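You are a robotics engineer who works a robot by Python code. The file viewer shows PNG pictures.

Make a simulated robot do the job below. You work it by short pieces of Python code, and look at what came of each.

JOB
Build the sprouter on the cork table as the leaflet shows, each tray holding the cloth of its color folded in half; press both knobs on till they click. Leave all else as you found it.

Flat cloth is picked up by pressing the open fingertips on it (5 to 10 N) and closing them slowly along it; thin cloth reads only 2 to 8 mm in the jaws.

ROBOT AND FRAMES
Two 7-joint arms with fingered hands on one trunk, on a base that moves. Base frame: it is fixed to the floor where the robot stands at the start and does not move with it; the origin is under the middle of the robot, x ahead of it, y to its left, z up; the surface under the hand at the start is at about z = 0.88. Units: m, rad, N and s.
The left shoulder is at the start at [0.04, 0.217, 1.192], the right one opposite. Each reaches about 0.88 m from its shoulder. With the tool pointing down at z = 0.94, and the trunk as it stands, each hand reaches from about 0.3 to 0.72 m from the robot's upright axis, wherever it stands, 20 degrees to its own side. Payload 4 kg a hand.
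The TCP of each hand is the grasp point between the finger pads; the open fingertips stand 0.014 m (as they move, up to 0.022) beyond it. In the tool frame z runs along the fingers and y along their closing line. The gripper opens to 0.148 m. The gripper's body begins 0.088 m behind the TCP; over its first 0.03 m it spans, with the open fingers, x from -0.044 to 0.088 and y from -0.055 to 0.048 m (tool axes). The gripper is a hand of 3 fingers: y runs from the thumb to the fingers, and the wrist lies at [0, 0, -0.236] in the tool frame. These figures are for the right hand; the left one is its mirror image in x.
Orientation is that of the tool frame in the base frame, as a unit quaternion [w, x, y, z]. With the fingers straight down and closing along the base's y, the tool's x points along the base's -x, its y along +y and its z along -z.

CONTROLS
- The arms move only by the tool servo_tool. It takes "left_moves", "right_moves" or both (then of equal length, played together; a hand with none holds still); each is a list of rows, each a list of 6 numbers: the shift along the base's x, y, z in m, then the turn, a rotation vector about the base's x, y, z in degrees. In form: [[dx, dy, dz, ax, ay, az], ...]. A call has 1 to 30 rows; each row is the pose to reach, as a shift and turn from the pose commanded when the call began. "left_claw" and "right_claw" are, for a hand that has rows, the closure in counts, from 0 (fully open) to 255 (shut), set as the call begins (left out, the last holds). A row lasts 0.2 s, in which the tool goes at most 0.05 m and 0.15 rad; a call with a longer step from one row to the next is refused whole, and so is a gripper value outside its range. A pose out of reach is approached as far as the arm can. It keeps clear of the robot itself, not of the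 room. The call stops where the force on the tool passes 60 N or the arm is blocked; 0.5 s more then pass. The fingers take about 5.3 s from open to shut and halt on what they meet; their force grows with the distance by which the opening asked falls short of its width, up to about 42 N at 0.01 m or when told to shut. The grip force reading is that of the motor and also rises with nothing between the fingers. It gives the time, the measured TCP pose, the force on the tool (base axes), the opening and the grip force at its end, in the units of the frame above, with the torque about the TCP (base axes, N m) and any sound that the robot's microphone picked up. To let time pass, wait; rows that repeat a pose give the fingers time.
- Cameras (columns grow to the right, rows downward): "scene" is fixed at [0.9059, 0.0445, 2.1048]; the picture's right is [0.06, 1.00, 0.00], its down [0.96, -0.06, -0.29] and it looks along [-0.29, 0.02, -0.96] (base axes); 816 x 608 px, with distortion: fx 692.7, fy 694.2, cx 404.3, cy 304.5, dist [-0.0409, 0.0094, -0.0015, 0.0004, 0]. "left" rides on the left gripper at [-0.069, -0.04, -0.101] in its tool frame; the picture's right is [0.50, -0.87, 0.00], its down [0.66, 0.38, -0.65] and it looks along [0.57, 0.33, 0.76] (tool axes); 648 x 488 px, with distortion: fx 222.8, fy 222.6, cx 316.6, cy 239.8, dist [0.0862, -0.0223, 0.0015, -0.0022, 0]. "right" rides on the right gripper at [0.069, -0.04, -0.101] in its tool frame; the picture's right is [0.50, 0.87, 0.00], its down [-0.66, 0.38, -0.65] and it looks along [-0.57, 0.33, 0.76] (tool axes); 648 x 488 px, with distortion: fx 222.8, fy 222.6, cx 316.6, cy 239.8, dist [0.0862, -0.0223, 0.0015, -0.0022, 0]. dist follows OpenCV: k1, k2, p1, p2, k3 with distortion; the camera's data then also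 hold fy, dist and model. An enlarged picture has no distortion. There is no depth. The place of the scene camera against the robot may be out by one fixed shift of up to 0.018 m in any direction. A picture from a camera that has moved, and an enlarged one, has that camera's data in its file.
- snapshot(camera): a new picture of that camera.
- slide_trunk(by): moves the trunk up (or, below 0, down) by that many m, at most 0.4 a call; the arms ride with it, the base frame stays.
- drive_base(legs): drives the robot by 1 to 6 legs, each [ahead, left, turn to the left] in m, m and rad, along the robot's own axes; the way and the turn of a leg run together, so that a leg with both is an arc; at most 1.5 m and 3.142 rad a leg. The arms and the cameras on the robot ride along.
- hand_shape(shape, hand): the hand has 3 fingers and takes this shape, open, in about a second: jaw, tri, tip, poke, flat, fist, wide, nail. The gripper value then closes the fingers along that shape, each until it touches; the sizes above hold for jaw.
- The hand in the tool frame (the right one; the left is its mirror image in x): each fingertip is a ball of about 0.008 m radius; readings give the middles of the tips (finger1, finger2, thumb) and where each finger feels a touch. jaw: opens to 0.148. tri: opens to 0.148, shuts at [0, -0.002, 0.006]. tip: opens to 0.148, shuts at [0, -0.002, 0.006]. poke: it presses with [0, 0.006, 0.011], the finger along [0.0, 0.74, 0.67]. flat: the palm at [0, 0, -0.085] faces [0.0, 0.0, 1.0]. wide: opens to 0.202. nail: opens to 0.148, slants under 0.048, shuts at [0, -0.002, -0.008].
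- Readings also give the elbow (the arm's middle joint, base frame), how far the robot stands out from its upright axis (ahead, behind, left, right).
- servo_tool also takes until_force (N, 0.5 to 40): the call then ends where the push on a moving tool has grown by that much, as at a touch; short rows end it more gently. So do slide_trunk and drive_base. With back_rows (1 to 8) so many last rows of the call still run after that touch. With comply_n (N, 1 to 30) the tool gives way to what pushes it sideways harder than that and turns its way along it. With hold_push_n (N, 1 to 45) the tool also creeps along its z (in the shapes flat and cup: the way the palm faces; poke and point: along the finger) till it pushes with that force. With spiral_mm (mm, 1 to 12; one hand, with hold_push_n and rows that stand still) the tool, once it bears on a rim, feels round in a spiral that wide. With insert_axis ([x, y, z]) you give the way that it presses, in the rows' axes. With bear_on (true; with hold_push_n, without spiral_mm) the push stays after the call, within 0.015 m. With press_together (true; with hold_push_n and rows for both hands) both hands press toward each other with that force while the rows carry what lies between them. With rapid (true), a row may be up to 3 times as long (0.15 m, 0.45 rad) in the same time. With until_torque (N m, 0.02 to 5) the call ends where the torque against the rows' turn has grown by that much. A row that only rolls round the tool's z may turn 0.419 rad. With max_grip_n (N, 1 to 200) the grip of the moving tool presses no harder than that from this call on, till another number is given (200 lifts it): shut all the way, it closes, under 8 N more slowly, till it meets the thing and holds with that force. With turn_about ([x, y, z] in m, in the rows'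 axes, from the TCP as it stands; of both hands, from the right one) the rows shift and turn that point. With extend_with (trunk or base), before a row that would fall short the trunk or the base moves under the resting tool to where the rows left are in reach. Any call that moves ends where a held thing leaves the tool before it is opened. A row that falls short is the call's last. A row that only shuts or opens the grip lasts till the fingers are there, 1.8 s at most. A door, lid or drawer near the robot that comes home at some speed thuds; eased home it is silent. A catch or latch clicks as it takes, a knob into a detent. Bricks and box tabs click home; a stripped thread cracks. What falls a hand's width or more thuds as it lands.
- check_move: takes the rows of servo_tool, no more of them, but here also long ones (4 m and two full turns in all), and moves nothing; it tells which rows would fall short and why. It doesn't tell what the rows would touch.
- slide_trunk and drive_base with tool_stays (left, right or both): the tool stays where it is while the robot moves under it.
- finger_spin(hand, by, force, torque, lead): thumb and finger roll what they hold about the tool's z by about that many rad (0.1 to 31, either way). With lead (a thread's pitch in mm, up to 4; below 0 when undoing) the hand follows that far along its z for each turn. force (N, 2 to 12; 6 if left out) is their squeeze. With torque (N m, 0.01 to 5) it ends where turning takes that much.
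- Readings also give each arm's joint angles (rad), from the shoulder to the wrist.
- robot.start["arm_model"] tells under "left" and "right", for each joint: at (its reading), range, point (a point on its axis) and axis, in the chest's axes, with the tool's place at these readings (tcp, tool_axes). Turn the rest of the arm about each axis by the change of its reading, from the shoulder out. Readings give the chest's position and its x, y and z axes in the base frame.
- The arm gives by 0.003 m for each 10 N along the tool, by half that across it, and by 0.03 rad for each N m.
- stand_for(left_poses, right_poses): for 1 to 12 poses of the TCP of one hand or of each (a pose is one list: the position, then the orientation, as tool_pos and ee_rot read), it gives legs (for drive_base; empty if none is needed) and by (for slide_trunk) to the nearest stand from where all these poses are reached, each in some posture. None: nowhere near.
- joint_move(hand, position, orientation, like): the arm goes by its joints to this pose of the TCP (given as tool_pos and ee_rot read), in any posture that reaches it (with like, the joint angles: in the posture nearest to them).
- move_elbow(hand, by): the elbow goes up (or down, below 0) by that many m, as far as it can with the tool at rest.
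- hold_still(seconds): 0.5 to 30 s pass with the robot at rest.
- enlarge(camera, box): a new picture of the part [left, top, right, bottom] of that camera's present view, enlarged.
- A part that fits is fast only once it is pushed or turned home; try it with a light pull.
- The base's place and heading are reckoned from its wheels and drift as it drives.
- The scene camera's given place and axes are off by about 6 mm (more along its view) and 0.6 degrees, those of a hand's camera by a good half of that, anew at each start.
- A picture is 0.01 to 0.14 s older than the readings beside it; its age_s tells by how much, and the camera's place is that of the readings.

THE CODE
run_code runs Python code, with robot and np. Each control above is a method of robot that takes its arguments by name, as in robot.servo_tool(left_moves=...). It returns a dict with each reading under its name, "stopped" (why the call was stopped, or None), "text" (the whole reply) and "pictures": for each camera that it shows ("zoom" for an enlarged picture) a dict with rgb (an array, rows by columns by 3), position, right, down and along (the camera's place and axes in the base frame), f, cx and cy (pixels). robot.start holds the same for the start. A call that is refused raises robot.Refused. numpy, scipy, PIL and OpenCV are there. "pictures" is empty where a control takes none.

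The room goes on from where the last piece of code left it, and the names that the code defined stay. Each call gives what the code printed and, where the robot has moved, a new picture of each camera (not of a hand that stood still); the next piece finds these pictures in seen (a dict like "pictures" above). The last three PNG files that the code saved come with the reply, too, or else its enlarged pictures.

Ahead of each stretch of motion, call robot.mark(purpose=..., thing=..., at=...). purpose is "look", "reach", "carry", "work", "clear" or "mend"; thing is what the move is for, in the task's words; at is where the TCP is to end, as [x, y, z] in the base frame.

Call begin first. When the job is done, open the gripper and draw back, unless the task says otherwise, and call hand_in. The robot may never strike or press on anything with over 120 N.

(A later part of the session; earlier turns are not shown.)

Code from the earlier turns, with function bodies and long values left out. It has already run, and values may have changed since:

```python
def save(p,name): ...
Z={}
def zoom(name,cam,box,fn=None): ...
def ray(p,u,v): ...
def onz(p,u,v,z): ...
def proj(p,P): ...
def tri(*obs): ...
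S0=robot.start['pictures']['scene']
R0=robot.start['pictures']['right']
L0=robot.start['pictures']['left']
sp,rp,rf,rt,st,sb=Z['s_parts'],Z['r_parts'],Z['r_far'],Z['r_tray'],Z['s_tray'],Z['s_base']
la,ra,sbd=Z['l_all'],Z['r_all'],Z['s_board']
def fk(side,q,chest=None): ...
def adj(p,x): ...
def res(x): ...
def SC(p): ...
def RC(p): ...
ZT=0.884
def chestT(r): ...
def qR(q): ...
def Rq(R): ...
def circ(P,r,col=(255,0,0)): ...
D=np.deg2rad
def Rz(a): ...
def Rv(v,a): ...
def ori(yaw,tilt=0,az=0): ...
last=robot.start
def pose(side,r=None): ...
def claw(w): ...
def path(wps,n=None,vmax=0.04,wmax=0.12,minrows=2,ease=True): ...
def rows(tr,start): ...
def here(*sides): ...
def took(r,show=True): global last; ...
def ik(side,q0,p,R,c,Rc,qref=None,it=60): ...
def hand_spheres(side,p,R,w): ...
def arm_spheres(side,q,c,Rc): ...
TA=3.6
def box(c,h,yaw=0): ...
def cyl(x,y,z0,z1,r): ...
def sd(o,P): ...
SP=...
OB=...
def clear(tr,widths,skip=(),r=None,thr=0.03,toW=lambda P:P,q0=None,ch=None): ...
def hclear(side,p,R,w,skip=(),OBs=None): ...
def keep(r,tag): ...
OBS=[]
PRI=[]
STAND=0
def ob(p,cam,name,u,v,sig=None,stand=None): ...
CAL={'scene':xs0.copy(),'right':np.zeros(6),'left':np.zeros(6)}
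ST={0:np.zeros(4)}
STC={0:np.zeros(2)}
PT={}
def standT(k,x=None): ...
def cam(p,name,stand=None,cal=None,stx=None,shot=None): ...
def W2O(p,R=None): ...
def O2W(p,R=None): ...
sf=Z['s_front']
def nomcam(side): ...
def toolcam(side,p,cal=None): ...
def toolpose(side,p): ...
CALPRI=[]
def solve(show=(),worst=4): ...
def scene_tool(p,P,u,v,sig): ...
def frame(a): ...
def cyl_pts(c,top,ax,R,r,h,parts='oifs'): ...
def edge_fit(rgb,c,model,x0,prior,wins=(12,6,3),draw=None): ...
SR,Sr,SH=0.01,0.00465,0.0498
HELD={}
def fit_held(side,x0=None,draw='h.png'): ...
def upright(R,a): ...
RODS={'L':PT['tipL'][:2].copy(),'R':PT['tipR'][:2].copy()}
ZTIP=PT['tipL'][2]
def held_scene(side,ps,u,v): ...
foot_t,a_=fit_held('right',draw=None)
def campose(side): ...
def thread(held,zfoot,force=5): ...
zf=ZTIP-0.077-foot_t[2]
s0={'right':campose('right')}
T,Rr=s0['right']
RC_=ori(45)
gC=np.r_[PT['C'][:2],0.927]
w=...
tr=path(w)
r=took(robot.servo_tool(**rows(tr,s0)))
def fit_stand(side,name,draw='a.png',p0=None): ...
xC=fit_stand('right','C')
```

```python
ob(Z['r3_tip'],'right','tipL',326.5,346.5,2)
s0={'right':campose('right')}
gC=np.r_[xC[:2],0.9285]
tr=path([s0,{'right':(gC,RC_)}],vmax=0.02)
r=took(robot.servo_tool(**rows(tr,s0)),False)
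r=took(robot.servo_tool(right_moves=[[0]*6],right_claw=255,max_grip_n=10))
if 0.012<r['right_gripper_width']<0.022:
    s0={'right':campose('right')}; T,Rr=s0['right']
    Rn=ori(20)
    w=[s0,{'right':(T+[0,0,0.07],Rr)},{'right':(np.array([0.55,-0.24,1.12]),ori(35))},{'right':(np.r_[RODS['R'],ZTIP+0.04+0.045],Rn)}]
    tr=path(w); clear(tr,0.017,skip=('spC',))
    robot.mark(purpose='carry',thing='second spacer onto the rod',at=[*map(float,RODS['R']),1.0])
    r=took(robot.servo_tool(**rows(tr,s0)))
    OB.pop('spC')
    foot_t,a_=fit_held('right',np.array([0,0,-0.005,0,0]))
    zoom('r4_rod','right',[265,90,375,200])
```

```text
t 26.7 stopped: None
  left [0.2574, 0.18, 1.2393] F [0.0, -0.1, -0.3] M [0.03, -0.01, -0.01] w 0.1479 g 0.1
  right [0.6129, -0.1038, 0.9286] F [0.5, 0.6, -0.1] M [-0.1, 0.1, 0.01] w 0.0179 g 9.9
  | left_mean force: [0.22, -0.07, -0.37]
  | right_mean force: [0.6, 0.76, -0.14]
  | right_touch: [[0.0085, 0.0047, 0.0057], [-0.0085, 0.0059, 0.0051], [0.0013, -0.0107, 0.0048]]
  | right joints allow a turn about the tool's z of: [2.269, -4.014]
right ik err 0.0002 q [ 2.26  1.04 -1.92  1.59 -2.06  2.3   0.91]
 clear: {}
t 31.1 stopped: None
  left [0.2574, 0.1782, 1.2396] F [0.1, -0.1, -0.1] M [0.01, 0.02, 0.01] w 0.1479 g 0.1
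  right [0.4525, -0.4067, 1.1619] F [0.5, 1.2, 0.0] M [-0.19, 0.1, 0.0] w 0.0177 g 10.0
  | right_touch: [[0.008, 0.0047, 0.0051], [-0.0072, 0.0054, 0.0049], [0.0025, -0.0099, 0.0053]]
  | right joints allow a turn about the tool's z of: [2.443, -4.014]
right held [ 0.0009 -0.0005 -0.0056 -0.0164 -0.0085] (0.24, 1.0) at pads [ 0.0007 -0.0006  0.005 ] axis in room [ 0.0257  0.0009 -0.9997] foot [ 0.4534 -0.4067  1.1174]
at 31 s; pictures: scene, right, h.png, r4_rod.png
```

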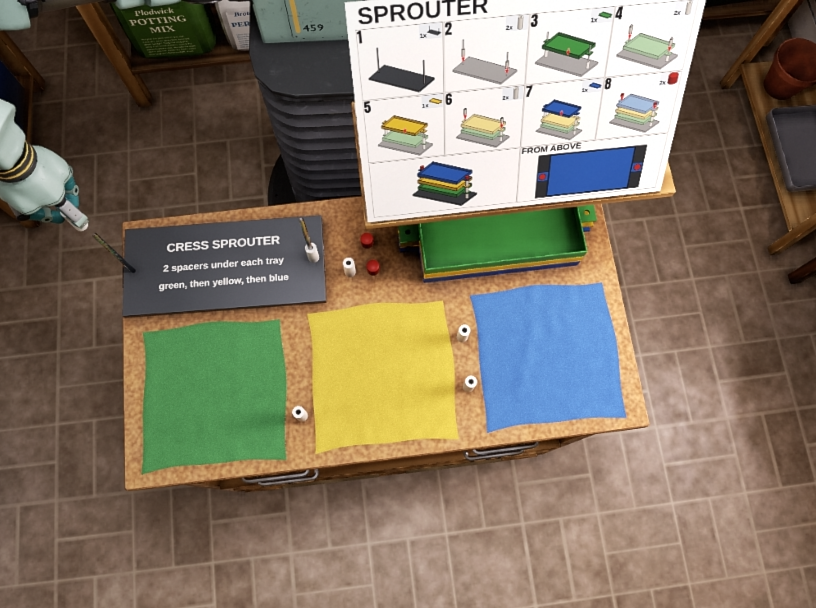

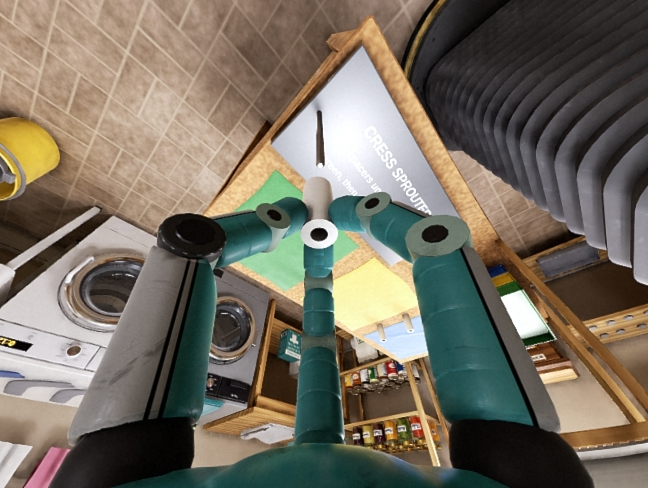

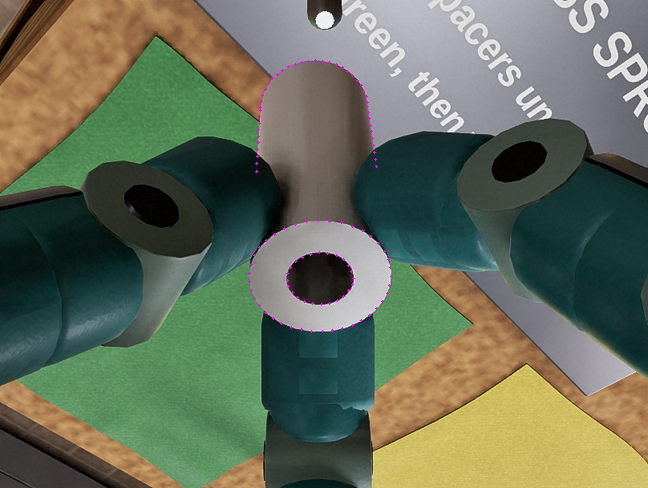

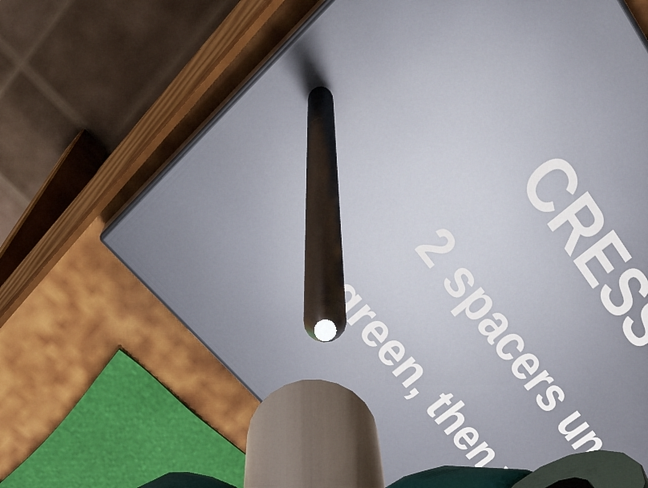

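```python
for n,uv in dict(tipR=(325,330),baseR=(320,99),pl_fR=(102,237),g1=(120,346)).items(): ob(Z['r4_rod'],'right',n,*uv)
ob(sb,'scene','pl_fR',131,499);ob(sb,'scene','g1',192,549)
PRI.append((('g1','g3'),lambda a,b:(a[2]-b[2])/0.0007));PRI.append((('baseR','pl_fR'),lambda a,b:(a[2]-b[2])/0.0005))
solve(show=['tipL','tipR','baseL','g3','C'])
print(np.linalg.norm(PT['tipL']-PT['tipR']))
c=cam(seen['right'],'right')
for nm,uv in dict(bucket1=(57,150),bucket2=(30,122),bucket3=(55,168),mop=(97,207),wm=(112,215),wm2=(145,235),tl=(0,0),l=(0,60),l2=(0,110),t=(150,0),leg=(328,41),leg2=(268,122),base1=(403,70),base2=(440,0)).items(): print(nm,onz(c,*uv,0)[:2],onz(c,*uv,0.2)[:2])
zoom('r4_room','right',[0,0,320,300])
zoom('r4_leg','right',[300,0,480,130])
```

```text
scene [-0.008   0.0096 -0.0038  0.0113 -0.0071  0.0003]
right [-0.0012  0.0005  0.005   0.001  -0.0003 -0.0009]
left [0. 0. 0. 0. 0. 0.]
  tipL [ 0.4439 -0.0738  1.0759] +- [0.0004 0.0005 0.0013]
  tipR [ 0.4519 -0.4053  1.0758] +- [0.0006 0.0007 0.0013]
  baseL [ 0.4439 -0.074   0.8984] +- [0.0004 0.0006 0.0015]
  g3 [ 0.8058 -0.1297  0.8849] +- [0.0011 0.0011 0.0016]
  C [ 0.6127 -0.1032  0.9334] +- [0.0005 0.0007 0.0014]
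worst [(2.1, 'tr_fL', 'right'), (1.1, 'Afoot', 'right'), (1.0, 'pl_nL', 'right'), (0.9, 'tr_nR', 'right')]
0.33164128869166215
bucket1 [ 1.7534 -0.9877] [ 1.5389 -0.9046]
bucket2 [ 1.6878 -1.1076] [ 1.4837 -1.0055]
bucket3 [ 1.8811 -0.9653] [ 1.6463 -0.8858]
mop [ 1.9992 -0.7334] [ 1.7456 -0.6907]
wm [ 1.9979 -0.6529] [ 1.7445 -0.6231]
wm2 [ 2.0172 -0.4465] [ 1.7607 -0.4495]
tl [ 1.2474 -1.2997] [ 1.1133 -1.167 ]
l [ 1.4814 -1.252 ] [ 1.3101 -1.127 ]
l2 [ 1.7288 -1.2104] [ 1.5182 -1.092 ]
t [ 0.8232 -0.9323] [ 0.7565 -0.8581]
leg [ 0.3808 -0.4261] [ 0.3845 -0.4323]
leg2 [ 0.7944 -0.3907] [ 0.7323 -0.4026]
base1 [ 0.1888 -0.1402] [ 0.223  -0.1919]
base2 [-0.0029 -0.2396] [ 0.0617 -0.2754]
at 31 s; pictures: r4_room.png, r4_leg.png
```

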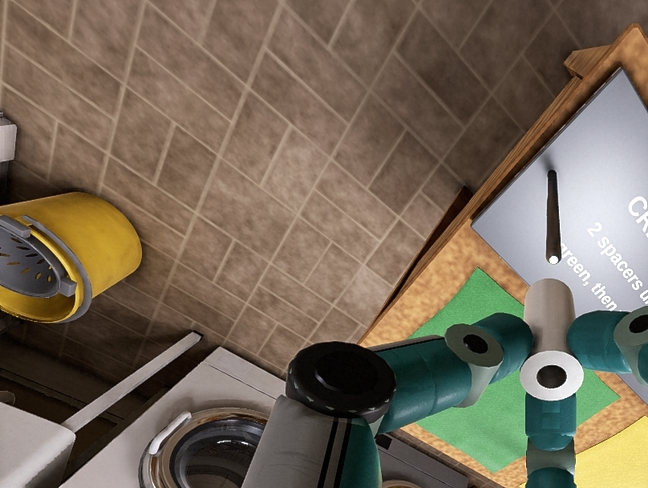

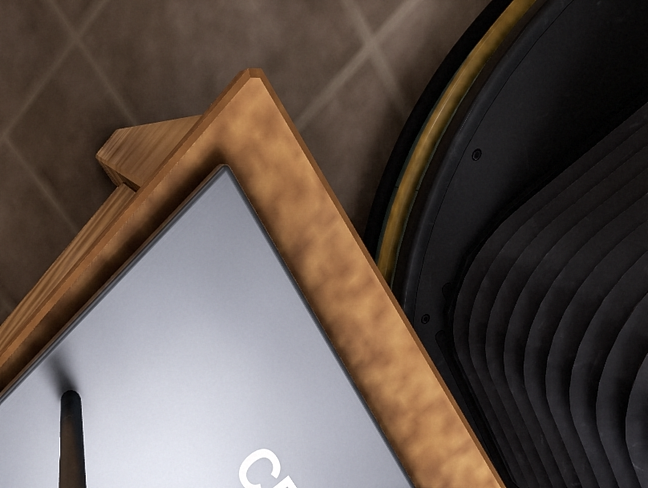

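```python
RODS={'L':PT['tipL'][:2].copy(),'R':PT['tipR'][:2].copy()};ZTIP=PT['tipL'][2]
for k,v in RODS.items(): OB['rod'+k]=cyl(*v,0.89,ZTIP,0.004)
def thread(held,zfoot,force=5):
    "held: side->(foot_t,axis_t,rod); straighten, centre over the rod and slide down to zfoot"
    start={s:campose(s) for s in held}; w=[start,{},{},{}]
    for s,(ft_,a,rod) in held.items():
        R=upright(start[s][1],a); tip=W2O(np.r_[RODS[rod],ZTIP])
        for k,z in((1,tip[2]+0.008),(2,tip[2]-0.012),(3,zfoot-ZTIP+tip[2])): w[k][s]=(np.r_[tip[:2],z]-R@ft_,R)
    tr=path(w[:2],vmax=0.012,wmax=0.03,ease=False)+path(w[1:3],vmax=0.007,ease=False)+path(w[2:],vmax=0.015,ease=False)
    print(len(tr),{s:w[3][s][0] for s in held})
    return took(robot.servo_tool(**rows(tr,start),until_force=force))
zf=ZTIP-0.078-foot_t[2]; print(zf)
r=thread({'right':(foot_t,a_,'R')},zf)
```

```text
0.9537202690281178
15 {'right': array([ 0.4524, -0.4045,  0.9979])}
t 38.2 stopped: None
  left [0.2574, 0.1781, 1.2396] F [0.1, 0.1, -0.2] M [-0.01, 0.03, 0.01] w 0.1479 g 0.1
  right [0.4514, -0.4052, 0.9976] F [0.6, 1.3, 0.4] M [-0.2, 0.07, 0.02] w 0.0174 g 10.0
  | right_touch: [[0.0088, 0.0049, 0.0042], [-0.0081, 0.0061, 0.0056], [0.0022, -0.0101, 0.0045]]
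  | right joints allow a turn about the tool's z of: [2.269, -4.189]
at 38 s; pictures: scene, right
```

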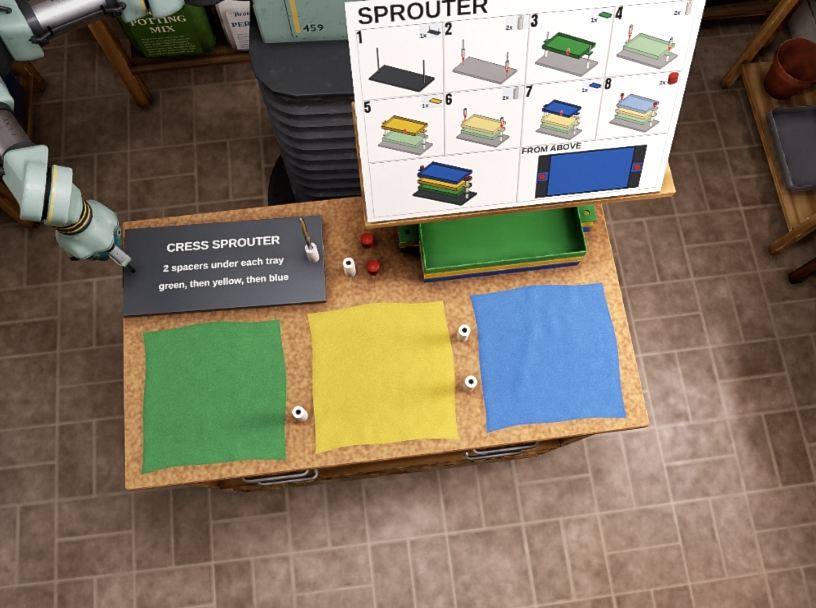

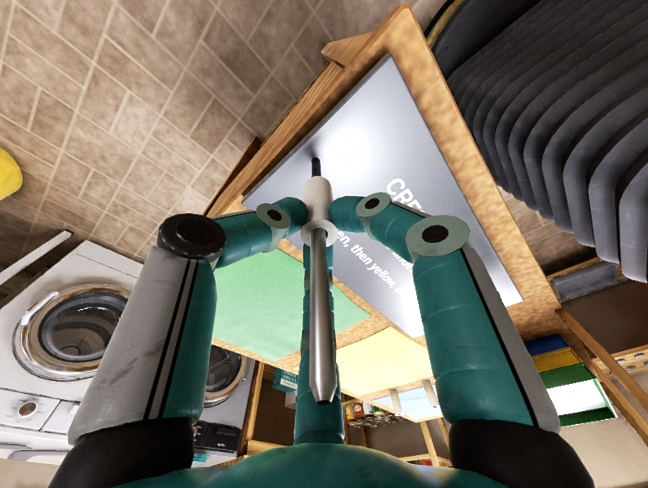

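```python
print(PT['earL'],PT['tr_fL'],PT['tr_nR'])
c=cam(Z['s_tray'],'scene'); print('earR',onz(c,701,260,PT['earL'][2]),'fR',onz(c,703,392,PT['tr_fL'][2]))
c=cam(Z['r1_tray'],'right'); print('nL',onz(c,500,164,PT['tr_fL'][2]))
for uv in [(150,103),(255,75),(36,228)]: print(onz(cam(S0,'scene'),*uv,0))
def occluded(o,P,S):
    d=P-o;L=np.linalg.norm(d);d/=L;b=(1,'')
    for c_,r_,n in S:
        if n in('cam','palm') or n.startswith('body'): continue
        t=np.clip((c_-o)@d,0,L); b=min(b,(round(float(np.linalg.norm(o+t*d-c_)-r_),3),n))
    return b
# robot-local: x ahead, y left; tray centre at x=0.68
for opt,yR,yL in(('thumb in',180,0),('thumb out',0,180)):
  for tilt in(30,38):
    for off in(0.045,0.055):
        R=ori(yR,tilt,180); g=np.array([0.68-off,-0.1445,0.0]); p=g-R@[0,-0.003,0.006]
        Rl=ori(yL,tilt,180); pl=g*[1,-1,1]-Rl@[0,-0.003,0.006]
        S=hand_spheres('right',p,R,0.004)+hand_spheres('left',pl,Rl,0.004); hole=np.array([0.68,-0.166,-0.012])
        n=nomcam('right');o=p+R@n['position']; nl=nomcam('left'); ol=pl+Rl@nl['position']
        uv=proj({**R0,**n},R.T@(hole-p)); uvl=proj({**L0,**nl},Rl.T@(hole-pl))
        rod=cyl(0.68,-0.166,-0.06,0.12,0.004)
        print(opt,tilt,off,'own',uv.round(),occluded(o,hole,S),'other',uvl.round(),occluded(ol,hole,S),'rod',min((round(float(sd(rod,c_)-r_),3),n_) for c_,r_,n_ in hand_spheres('right',p,R,0.025)))
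```

```text
[0.4178 0.1014 0.9364] [0.4976 0.1276 0.9554] [0.3157 0.4069 0.9555]
earR [0.3956 0.4319 0.9364] fR [0.4785 0.4169 0.9554]
nL [0.3348 0.0794 0.9554]
[-0.4978 -0.7269  0.    ]
[-0.5902 -0.3625  0.    ]
[-0.0487 -1.0804  0.    ]
thumb in 30 0.045 own [367. 170.] (0.019, 'fd') other [-157947.  106277.] (0.028, 'ftip') rod (0.016, 'fk')
thumb in 30 0.055 own [374. 155.] (0.025, 'fd') other [-185811.  133735.] (0.037, 'ftip') rod (0.026, 'fk')
thumb in 38 0.045 own [361. 173.] (0.017, 'fd') other [-74281.  49623.] (0.027, 'ftip') rod (0.02, 'ftip')
thumb in 38 0.055 own [367. 159.] (0.023, 'fd') other [-73259.  52366.] (0.036, 'ftip') rod (0.03, 'ftip')
thumb out 30 0.045 own [266. 215.] (-0.001, 'thumbd') other [101. 332.] (0.007, 'fk') rod (0.033, 'thumbtip')
thumb out 30 0.055 own [263. 220.] (-0.001, 'thumbd') other [112. 331.] (0.006, 'fk') rod (0.041, 'ftip')
thumb out 38 0.045 own [270. 208.] (0.001, 'thumbd') other [100. 327.] (0.008, 'fk') rod (0.033, 'thumbtip')
thumb out 38 0.055 own [267. 211.] (0.001, 'thumbd') other [111. 325.] (0.007, 'fk') rod (0.042, 'ftip')
at 38 s; pictures: none, as the robot has not moved
```

```python
s0={'right':campose('right')}; T,Rr=s0['right']
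pt=np.array([0.43,-0.22,1.18])
robot.mark(purpose='clear',thing='second spacer',at=list(map(float,pt)))
r=took(robot.servo_tool(right_moves=[[0]*6],right_claw=claw(0.04)),False)
w=[s0,{'right':(T+[0,0,0.10],Rr)},{'right':(T+[-0.003,0.04,0.15],Rr)},{'right':(pt,ori(30))}]
tr=path(w); clear(tr,0.04,skip=('rodR',))
r=took(robot.servo_tool(**rows(tr,s0))); print(r['stands out'],r['right_elbow'],r['left_elbow'])
# plan of the drive
def base(r=None): return np.array((r or last)['robot x, y, heading'],float)
def leg_to(a,b):
    "arc leg from base pose a to b"
    th=(b[2]-a[2]+np.pi)%(2*np.pi)-np.pi; d=Rz(-np.rad2deg(a[2]))[:2,:2]@(np.array(b[:2])-a[:2])
    if abs(th)<1e-6: return [float(d[0]),float(d[1]),0.]
    V=np.array([[np.sin(th),-(1-np.cos(th))],[1-np.cos(th),np.sin(th)]])/th; v=np.linalg.solve(V,d); return [float(v[0]),float(v[1]),float(th)]
def leg_pts(a,l,n=12):
    out=[]
    for u in np.linspace(0,1,n+1)[1:]:
        th=l[2]*u; V=np.eye(2) if abs(th)<1e-6 else np.array([[np.sin(th),-(1-np.cos(th))],[1-np.cos(th),np.sin(th)]])/th
        out.append(np.r_[a[:2]+Rz(np.rad2deg(a[2]))[:2,:2]@V@np.array(l[:2])*u,a[2]+th])
    return out
route=[base(),np.array([-0.07,-0.40,0.0]),np.array([0.37,-0.86,D(93.6)]),np.array([0.85,-0.83,D(93.6)]),np.array([1.25,-0.38,D(183.6)])]
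legs=[leg_to(a,b) for a,b in zip(route[:-1],route[1:])]; print(np.array(legs))
c0,Rc0=chestT(last)
SS=[x for s in('left','right') for x in hand_spheres(s,*pose(s),last[s+'_gripper_width'])+arm_spheres(s,last[s+'_joint angles'],c0,Rc0)]
for a,l in zip(route,legs):
    bb=(9,);bt=9;br=9
    for b in leg_pts(a,l):
        A=Rz(np.rad2deg(b[2]-route[0][2]))
        for P,rad,n in SS:
            for k in('shelf','leaflet','rodL','rodR'): bb=min(bb,(round(float(sd(OB[k],A@P+np.r_[b[:2],0])-rad),3),k,n))
        bt=min(bt,sd(OB['table'],np.r_[b[:2],0.2])-0.28); br=min(br,np.linalg.norm(b[:2]-[-0.049,-1.08])-0.28)
    print(bb,round(bt,3),round(br,3))
```

```text
right ik err 0.0002 q [ 2.13  0.75 -1.63  1.81 -1.89  2.24  1.34]
 clear: {}
t 42.3 stopped: None
  left [0.2573, 0.1787, 1.2395] F [0.0, 0.2, 0.1] M [0.0, 0.0, 0.01] w 0.1479 g 0.1
  right [0.4298, -0.2205, 1.1808] F [0.6, 0.6, 0.1] M [-0.1, 0.1, 0.0] w 0.0395 g 0.0
  | right joints allow a turn about the tool's z of: [1.92, -4.363]
[0.49, 0.28, 0.52, 0.52] [0.28, -0.448, 1.344] [0.1789, 0.446, 1.441]
[[-0.0693 -0.3988  0.005 ]
 [-0.0382 -0.7122  1.6336]
 [-0.0002 -0.4809  0.    ]
 [-0.0027 -0.6687  1.5708]]
(0.022, 'leaflet', 'body236') 0.042 0.4
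(0.119, 'rodR', 'ftip') 0.127 0.061
(0.148, 'rodR', 'ftip') 0.139 0.23
(0.261, 'rodR', 'ftip') 0.128 0.708
at 42 s; pictures: scene, right
```

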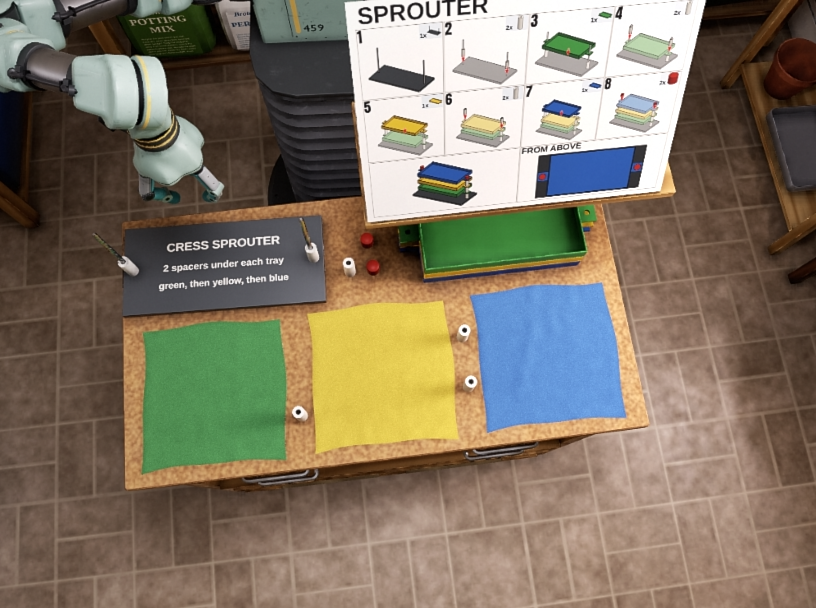

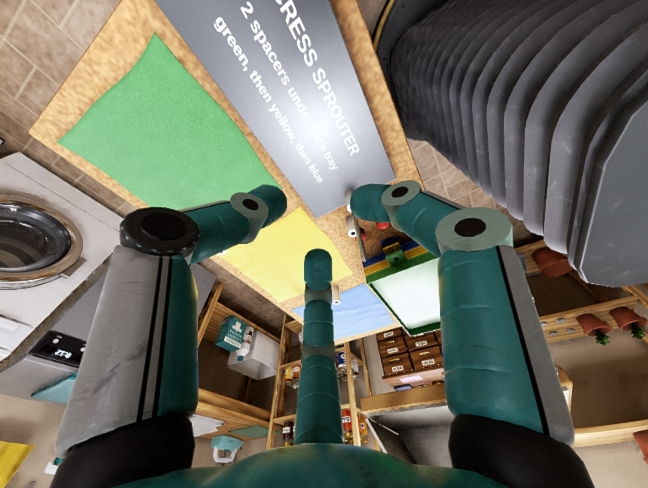

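```python
route=[base(),np.array([-0.05,-0.38,0.0]),np.array([0.39,-0.825,D(93.6)])]
legs=[leg_to(a,b) for a,b in zip(route[:-1],route[1:])]; print(np.array(legs))
robot.mark(purpose='reach',thing='green tray, from the front of the table',at=[0.451,0.417,0.95])
r=took(robot.drive_base(legs=legs)); print(base(),r['chest position'],r['chest axes'])
```

```text
[[-0.0494 -0.3787  0.005 ]
 [-0.026  -0.7007  1.6336]]
t 48.8 stopped: None
  left [0.2159, -0.5961, 1.2393] F [0.3, 0.2, -0.3] M [-0.04, 0.08, 0.0] w 0.1479 g 0.1
  right [0.6184, -0.4311, 1.181] F [-0.8, 0.1, 0.2] M [-0.02, -0.15, 0.0] w 0.0395 g 0.1
  | cut short: leg 2
[ 0.3925 -0.8551  1.556 ] [0.3903, -0.8526, 1.1907] [[0.0187, 0.9998, -0.0034], [-0.9998, 0.0187, -0.001], [-0.0009, 0.0034, 1.0]]
at 49 s; pictures: scene, right, left
```

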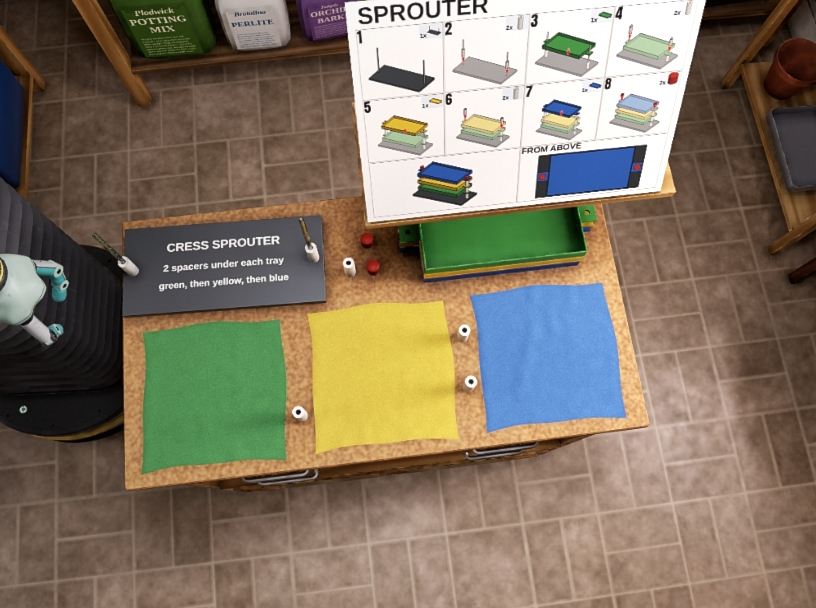

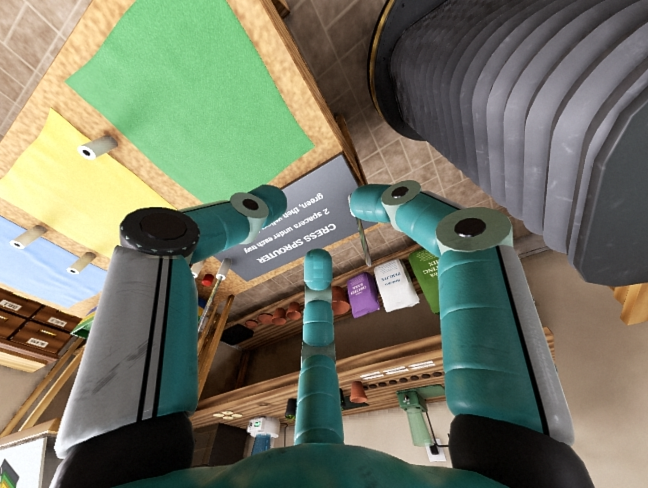

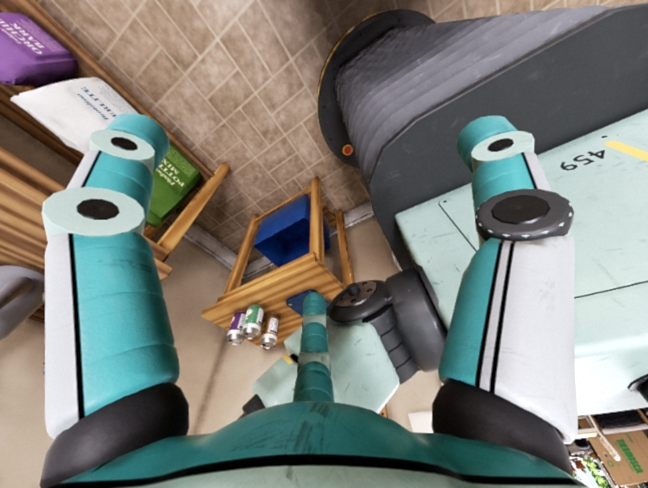

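```python
print('\n'.join(l for l in r['text'].split('\n') if not l.startswith(('left_','right_'))))
STAND=1; ST[1]=np.zeros(4); STC[1]=base()[:2]
c=cam(seen['right'],'right')
for n,uv in dict(g1=(314,146),g3=(66,82),y4=(49,109),pl_fR=(343,153)).items(): print(n,onz(c,*uv,PT[n][2])-PT[n])
```

```text
t: 48.8
trunk travel left (down, up): [-0.362, 0.144]
robot x, y, heading: [0.3925, -0.8551, 1.556]
stands out: [0.49, 0.28, 0.52, 0.51]
chest position: [0.3903, -0.8526, 1.1907]
chest axes: [[0.0187, 0.9998, -0.0034], [-0.9998, 0.0187, -0.001], [-0.0009, 0.0034, 1.0]]
cut short: leg 2
g1 [ 0.0094 -0.0102  0.    ]
g3 [ 0.0096 -0.0173  0.    ]
y4 [ 0.0122 -0.0108  0.    ]
pl_fR [ 0.0083 -0.0151  0.    ]
at 49 s; pictures: none, as the robot has not moved
```

```python
route=[base(),np.array([0.85,-0.835,D(93.6)]),np.array([1.135,-0.70,D(138.6)]),np.array([1.24,-0.39,D(183.6)]),np.array([1.195,0.28,D(183.6)])]
legs=[leg_to(a,b) for a,b in zip(route[:-1],route[1:])]; print(np.array(legs))
r=took(robot.drive_base(legs=legs)); print(base(),r['chest position'],r['chest axes'])
```

```text
[[ 0.0091 -0.458   0.0776]
 [-0.0043 -0.3236  0.7854]
 [ 0.0011 -0.3359  0.7854]
 [ 0.0028 -0.6715  0.    ]]
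t 59.6 stopped: None
  left [0.9545, 0.1149, 1.2393] F [-0.1, 0.8, -0.4] M [-0.16, -0.02, -0.01] w 0.1479 g 0.0
  right [0.7545, 0.5013, 1.181] F [0.0, -0.5, 0.4] M [0.09, 0.0, 0.0] w 0.0395 g 0.0
[ 1.1982  0.3171 -3.072 ] [1.1946, 0.3113, 1.1907] [[-0.9976, -0.0696, -0.0034], [0.0696, -0.9976, -0.0012], [-0.0034, -0.0015, 1.0]]
at 60 s; pictures: scene, right, left
```

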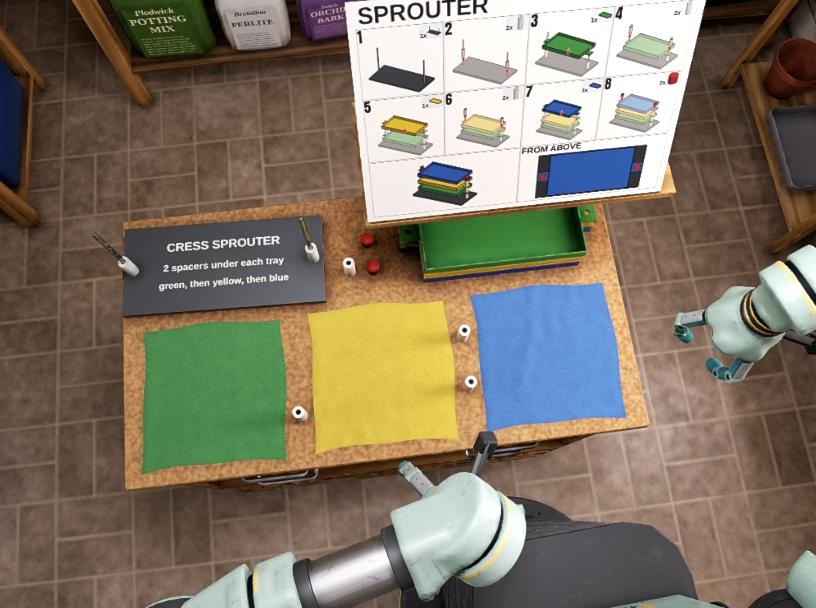

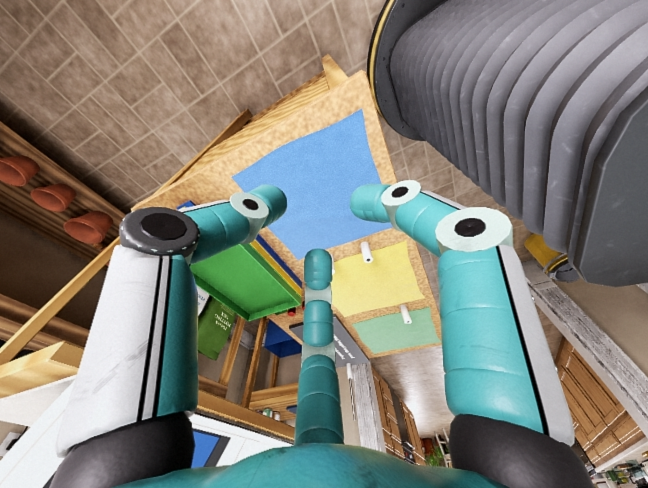

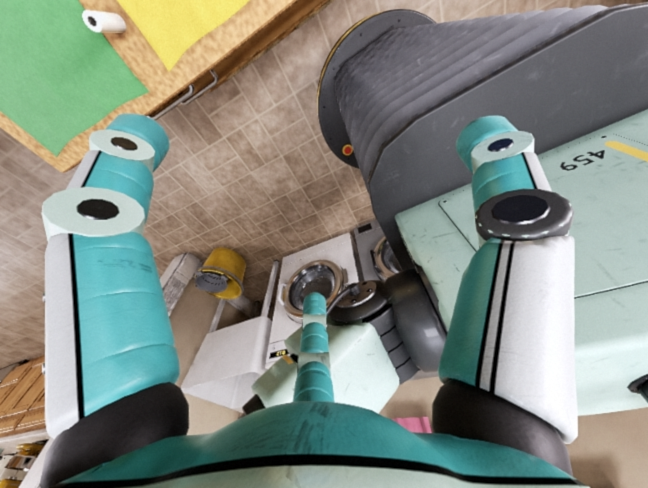

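```python
STAND=2; ST[2]=np.zeros(4); STC[2]=base()[:2]
zoom('r5_a','right',[200,90,460,370])
zoom('l5_a','left',[30,0,340,200])
zoom('s5_cloth','scene',[290,265,650,470])
```

```text
at 60 s; pictures: r5_a.png, l5_a.png, s5_cloth.png
```

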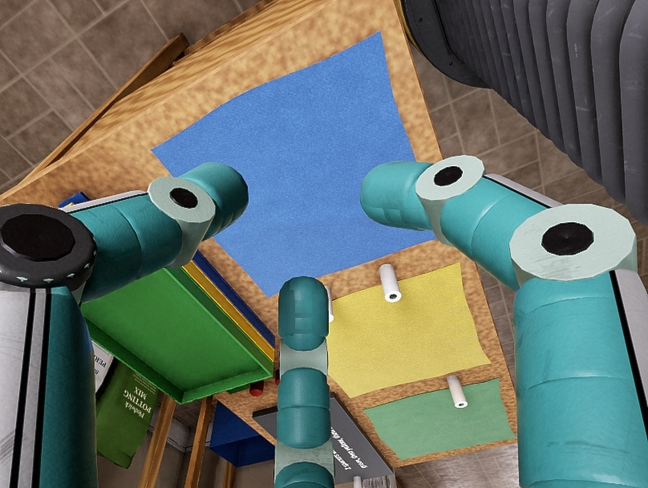

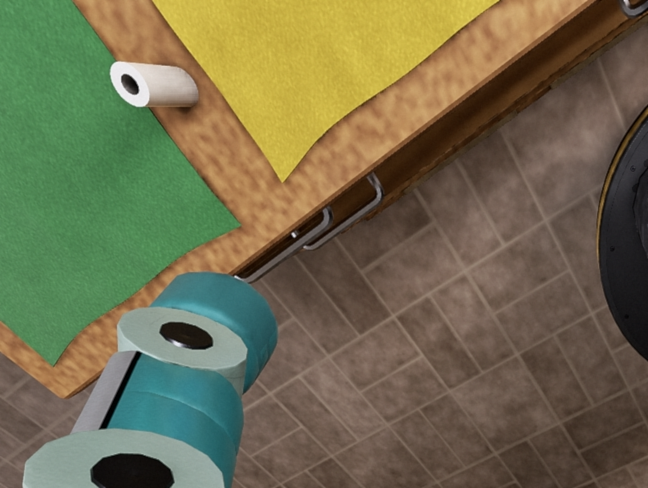

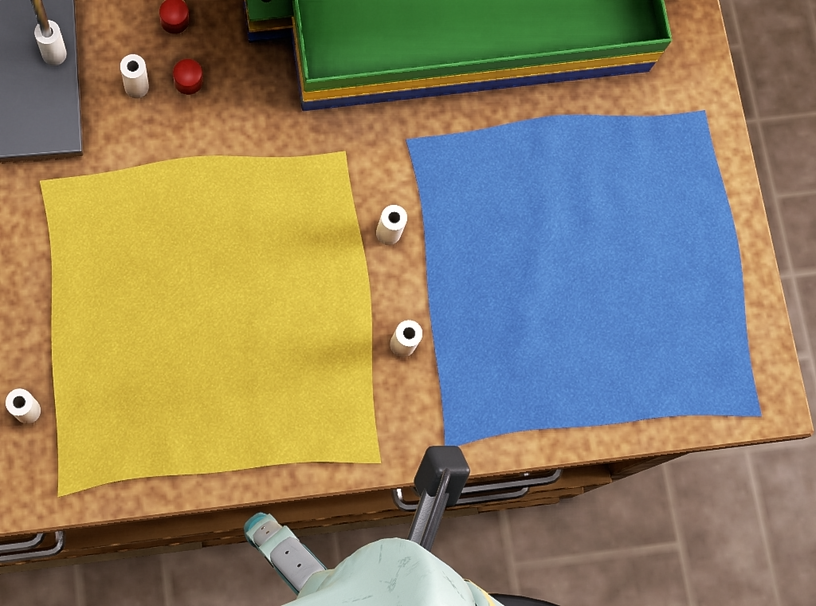

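```python
for n,uv in dict(b3=(380,31),b2=(150,150),F=(393,297),y3=(459,263),y4=(490,364),y1=(352,399),g3=(498,378),g2=(364,409),g4=(514,437),g1=(400,460),D=(461,405)).items(): ob(Z['r5_a'],'right',n,*uv)
for n,uv in dict(D=(129,84),y4=(283,183),g3=(240,226),g4=(53,365)).items(): ob(Z['l5_a'],'left',n,*uv)
for n,uv in dict(b1=(407,139),b2=(705,110),b3=(761,415),F=(409,333),E=(394,217),y3=(381,463)).items(): ob(Z['s5_cloth'],'scene',n,*uv)
ob(sf,'scene','g4',92,287)
for n in('b1','b2','b3','y3','g4'): PRI.append(((n,'g3'),lambda a,b:(a[2]-b[2])/0.0007)); PT[n]=None
for n in('b1','b2','b3','y3','g4','F'):
    o=[o for o in OBS if o['name']==n and o['cam']=='scene'][0]; PT[n]=onz(cam(o['p'],'scene'),*o['uv'],0.9334 if n=='F' else 0.885)
solve(show=['tipL','tipR','E','F','b1','b2','b3','tr_fL','tr_nR'])
cl=cam(Z['l5_a'],'left');cs=cam(sf,'scene')
print('handles',tri((cl,381,196),(cs,585,290)),tri((cl,330,220),(cs,561,280)),tri((cl,310,247),(cs,428,312)))
print('edge',onz(cl,67,397,0.884),onz(cl,590,0,0.884),onz(cam(Z['s5_cloth'],'scene'),812,432,0.884),onz(cs,48,328,0.884))
print('base true',O2W(np.r_[base()[:2],0]),np.rad2deg(base()[2]+ST[2][2]))
zoom('r5_shelf','right',[0,250,330,488])
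```

```text
scene [-0.0079  0.0087 -0.0032  0.0118 -0.0073 -0.0005]
right [-0.0011  0.0006  0.005   0.0015 -0.0011 -0.0002]
left [ 0.0009  0.0012  0.0014 -0.0031  0.0028 -0.0007]
stand 2 [-0.0413  0.0129  0.0405 -0.0002] [0.0016 0.0024 0.0028 0.0006]
  tipL [ 0.4439 -0.0737  1.0759] +- [0.0004 0.0005 0.0012]
  tipR [ 0.4518 -0.4054  1.0759] +- [0.0006 0.0007 0.0012]
  E [0.6051 0.1892 0.9334] +- [0.001  0.0012 0.0014]
  F [0.6959 0.1934 0.9334] +- [0.0012 0.0014 0.0014]
  b1 [0.5276 0.2113 0.8847] +- [0.0014 0.0015 0.0017]
  b2 [0.5156 0.4593 0.8847] +- [0.0015 0.0017 0.0017]
  b3 [0.7672 0.4687 0.8846] +- [0.0016 0.0017 0.0017]
  tr_fL [0.4979 0.1276 0.9554] +- [0.0006 0.0008 0.0014]
  tr_nR [0.3161 0.4071 0.9554] +- [0.0011 0.0029 0.0015]
worst [(2.0, 'tr_fL', 'right'), (1.9, 'y1', 'right'), (1.5, 'g2', 'right'), (1.4, 'g4', 'right')]
handles (array([ 0.825 , -0.1024,  0.6554]), [0.0, 0.0]) (array([ 0.826 , -0.102 ,  0.8039]), [0.0007, 0.0007]) (array([ 0.8325, -0.2184,  0.6457]), [0.0011, 0.0011])
edge [ 0.8418 -0.3995  0.884 ] [0.8046 0.1669 0.884 ] [0.7822 0.5059 0.884 ] [ 0.8403 -0.4045  0.884 ]
base true [ 1.1569  0.33   -0.0002] -173.6893196029381
at 60 s; pictures: r5_shelf.png
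```

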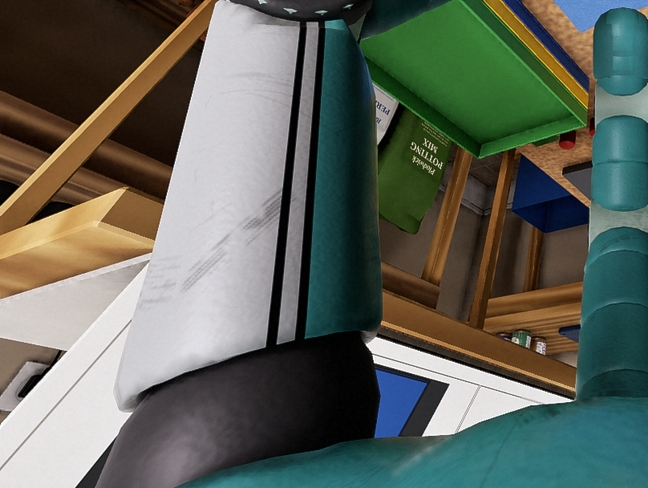

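```python
c=cam(Z['r5_shelf'],'right'); cs=cam(sbd,'scene')
P,e=tri((c,108,224),(cs,574,322)); print('shelf top corner',P,e)
o,d=ray(c,126,187); print('lower corner',o+d*(P[0]-o[0])/d[0])
print('front left',onz(cs,61,377,P[2]),'back left',onz(cs,37,178,P[2]))
for uv in[(383,293),(575,368)]:
    o,d=ray(c,*uv); n=np.array([np.cos(D(TA)),np.sin(D(TA)),0]); print('lower edge',o+d*((P-o)@n)/(d@n))
# tray model: centre of the rim plane, yaw; local x toward the table's front, y along the tray
TL,TW,TH,TWALL,HOLE=0.290,0.163,0.0235,0.003,0.1657
c1=(PT['earL'][:2]+onz(cam(st,'scene'),701,260,PT['earL'][2])[:2])/2; print(c1,(PT['tr_fL']+PT['tr_nR'])/2)
```

```text
shelf top corner [0.4842 0.4775 1.2024] [0.002, 0.002]
lower corner [0.4842 0.479  1.1881]
front left [0.5109 0.0336 1.2024] back left [0.3171 0.0203 1.2024]
lower edge [0.4927 0.3431 1.1893]
lower edge [0.5059 0.133  1.1885]
[0.4069 0.2669] [0.407  0.2674 0.9554]
at 60 s; pictures: none, as the robot has not moved
```

```python
OB['shelf']=box([0.400,0.250,1.195],[0.099,0.224,0.0075],TA)
OB['leaflet']=('box',np.array([0.408,0.25,1.327]),np.array([0.004,0.215,0.152]),Rz(TA)@Rv([0,1,0],-35))
for k in 'BDEF': SP[k]=PT[k][:2].copy(); OB['sp'+k]=cyl(*SP[k],ZT,0.9334,0.01)
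GX,GZ,TILT=0.052,-0.010,30
def tray_grips(c,yaw,tilt=TILT,back=0):
    "world tool poses for a tray with rim centre c"
    A=Rz(yaw); out={}
    for s,sg,yw in(('right',1,0),('left',-1,180)):
        R=ori(yaw+yw,tilt,yaw); g=np.array(c)+A@[GX,sg*(TL/2-TWALL/2),GZ]
        out[s]=(g-R@[0,-0.003 if not back else -0.005,0.006+back],R)
    return out
def toO(d): return {s:W2O(*v) for s,v in d.items()}
def toW(d): return {s:O2W(*v) for s,v in d.items()}
def shifted(d,v): return {s:(p+np.array(v),R) for s,(p,R) in d.items()}
cG=np.array([0.407,0.2672,0.9554]); yG=3.8
s0={s:campose(s) for s in('left','right')}
pre=tray_grips(cG,yG,back=0.05)
mid={'left':(np.array([0.70,0.125,1.12]),ori(184.5,15,4)),'right':(np.array([0.66,0.47,1.10]),ori(186+115,14,4))}
tr=path([s0,toO(mid),toO(tray_grips(cG,yG,back=0.11)),toO(pre)]); print(len(tr))
qs=clear(tr,0.035,toW=O2W,skip=())
tr2=path([tr[-1],toO(tray_grips(cG,yG))]); clear(tr2,(0.035,0.035),toW=O2W,q0=qs,skip=('stack',))
print(robot.check_move(**rows(tr,s0))['text'])
```

```text
27
left ik err 0.1451 q [-1.13  2.55  1.01  1.51 -2.01  1.06 -0.68]
right ik err 0.0002 q [ 1.8   0.51 -1.93  1.52 -2.2   1.28 -0.75]
 clear: {'l-shelf': (0.001, 'cam', 23), 'l-leaflet': (0.012, 'cam', 23), 'l-stack': (0.021, 'thumbtip', 26), 'r-shelf': (-0.001, 'cam', 23), 'r-leaflet': (0.011, 'cam', 23), 'r-stack': (0.019, 'ftip', 26)}
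left ik err 0.1985 q [-1.13  2.55  0.92  1.43 -1.98  0.92 -0.62]
right ik err 0.0001 q [ 1.7   0.46 -1.93  1.38 -2.21  1.2  -0.78]
 clear: {}
left hand would fall short: row 19, 20, 21, 22, 23, 24, 25, 26, 27 (row 19: joint 1, 2 at its end (1 is at the shoulder); short by 0.009 m and 0.017 rad; another posture of the arm reaches the last pose; with extend_with the robot looks for a place from which the rows are in reach)
left fingertips at the last pose, as now bent (base frame): [[0.467, 0.098, 1.026], [0.59, 0.101, 0.955], [0.526, 0.223, 0.99]]
right fingertips at the last pose, as now bent (base frame): [[0.498, 0.451, 1.0], [0.54, 0.452, 0.976], [0.52, 0.409, 0.988]]
at 60 s; pictures: scene
```

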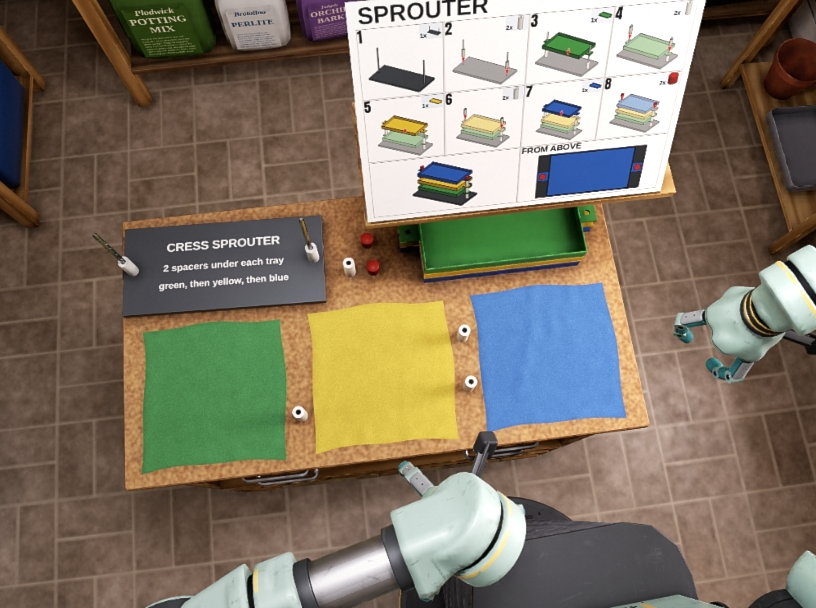

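```python
mid={'left':(np.array([0.72,0.135,1.09]),ori(184.5,18,4)),'right':(np.array([0.68,0.46,1.07]),ori(186+125,20,4))}
c0,Rc0=chestT(last)
qL,e=ik('left',[1.9,0.6,-1.6,1.9,-2.0,1.8,-0.8],*W2O(*mid['left']),c0,Rc0); print(qL,e)
q0=np.array(last['left_joint angles'])
for u in np.linspace(0,1,9):
    q=q0+(qL-q0)*u; t,Rt,pts,_=fk('left',q); print(O2W(c0+Rc0@t).round(2),(Rc0@Rt[:,2]).round(2),'elbow',O2W(c0+Rc0@pts[3]).round(2))
pre=tray_grips(cG,yG,back=0.04); low=shifted(pre,Rz(yG)@[0.08,0,0.012])
tr=path([toO(mid),toO(low),toO(pre)]); print(len(tr))
qs=clear(tr,(0.1,0.035),toW=O2W,q0={'left':qL,'right':[1.9,0.6,-1.8,1.8,-2,1.7,-0.3]})
```

```text
[ 1.9642  0.66   -1.6346  2.1302 -2.1005  1.8301 -0.7098] 0.00010298833533777034
[0.93 0.12 1.24] [-0.01 -0.   -1.  ] elbow [ 1.03 -0.14  1.44]
[0.91 0.04 1.25] [-0.15  0.06 -0.99] elbow [ 1.12 -0.19  1.41]
[ 0.91 -0.03  1.23] [-0.26  0.17 -0.95] elbow [ 1.17 -0.23  1.35]
[ 0.89 -0.07  1.19] [-0.31  0.3  -0.9 ] elbow [ 1.18 -0.25  1.26]
[ 0.86 -0.06  1.14] [-0.31  0.42 -0.85] elbow [ 1.15 -0.26  1.19]
[ 0.81 -0.01  1.11] [-0.25  0.49 -0.84] elbow [ 1.07 -0.25  1.16]
[0.77 0.06 1.09] [-0.19  0.44 -0.87] elbow [ 0.99 -0.23  1.17]
[0.75 0.12 1.09] [-0.2   0.27 -0.94] elbow [ 0.92 -0.18  1.22]
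[0.72 0.13 1.09] [-0.31 -0.01 -0.95] elbow [ 0.88 -0.12  1.31]
13
left ik err 0.0001 q [ 1.65  0.43 -1.72  1.4  -2.32  1.39 -0.94]
right ik err 0.0002 q [ 1.78  0.5  -1.94  1.5  -2.2   1.26 -0.75]
 clear: {'l-stack': (0.012, 'thumbtip', 12), 'r-stack': (0.012, 'ftip', 12)}
at 60 s; pictures: none, as the robot has not moved
```

```python
gp=tray_grips(cG,yG)
robot.mark(purpose='reach',thing='green tray',at=list(map(float,W2O(gp['left'][0]))))
p_,R_=W2O(*mid['left'])
r=took(robot.joint_move(hand='left',position=list(map(float,p_)),orientation=list(map(float,Rq(R_))),like=list(map(float,qL)))); print(r['left_joint angles'])
s0={s:campose(s) for s in('left','right')}
m2={'left':(np.array([0.66,0.135,1.05]),ori(184,24,4)),'right':mid['right']}
tr=path([s0,toO(m2),toO(low),toO(pre)],n=27); print(len(tr))
qs=clear(tr,0.035,toW=O2W)
t_=robot.check_move(**rows(tr,s0))['text']; print(t_[:200])
if t_.startswith('every row'):
    r=took(robot.servo_tool(**rows(tr,s0),left_claw=claw(0.035),right_claw=claw(0.035)))
    print(r['left_joint angles'],r['right_joint angles'])
```

```text
Traceback (most recent call last):
  File "code40", line 5, in <module>
    r=took(robot.joint_move(hand='left',position=list(map(float,p_)),orientation=list(map(float,Rq(R_))),like=list(map(float,qL)))); print(r['left_joint angles'])
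           ~~~~~~~~~~~~~~~~^^^^^^^^^^^^^^^^^^^^^^^^^^^^^^^^^^^^^^^^^^^^^^^^^^^^^^^^^^^^^^^^^^^^^^^^^^^^^^^^^^^^^^^^^^^^^^^^^^^^^^^
Refused: it found no way there; nothing moved
at 60 s; pictures: scene
```

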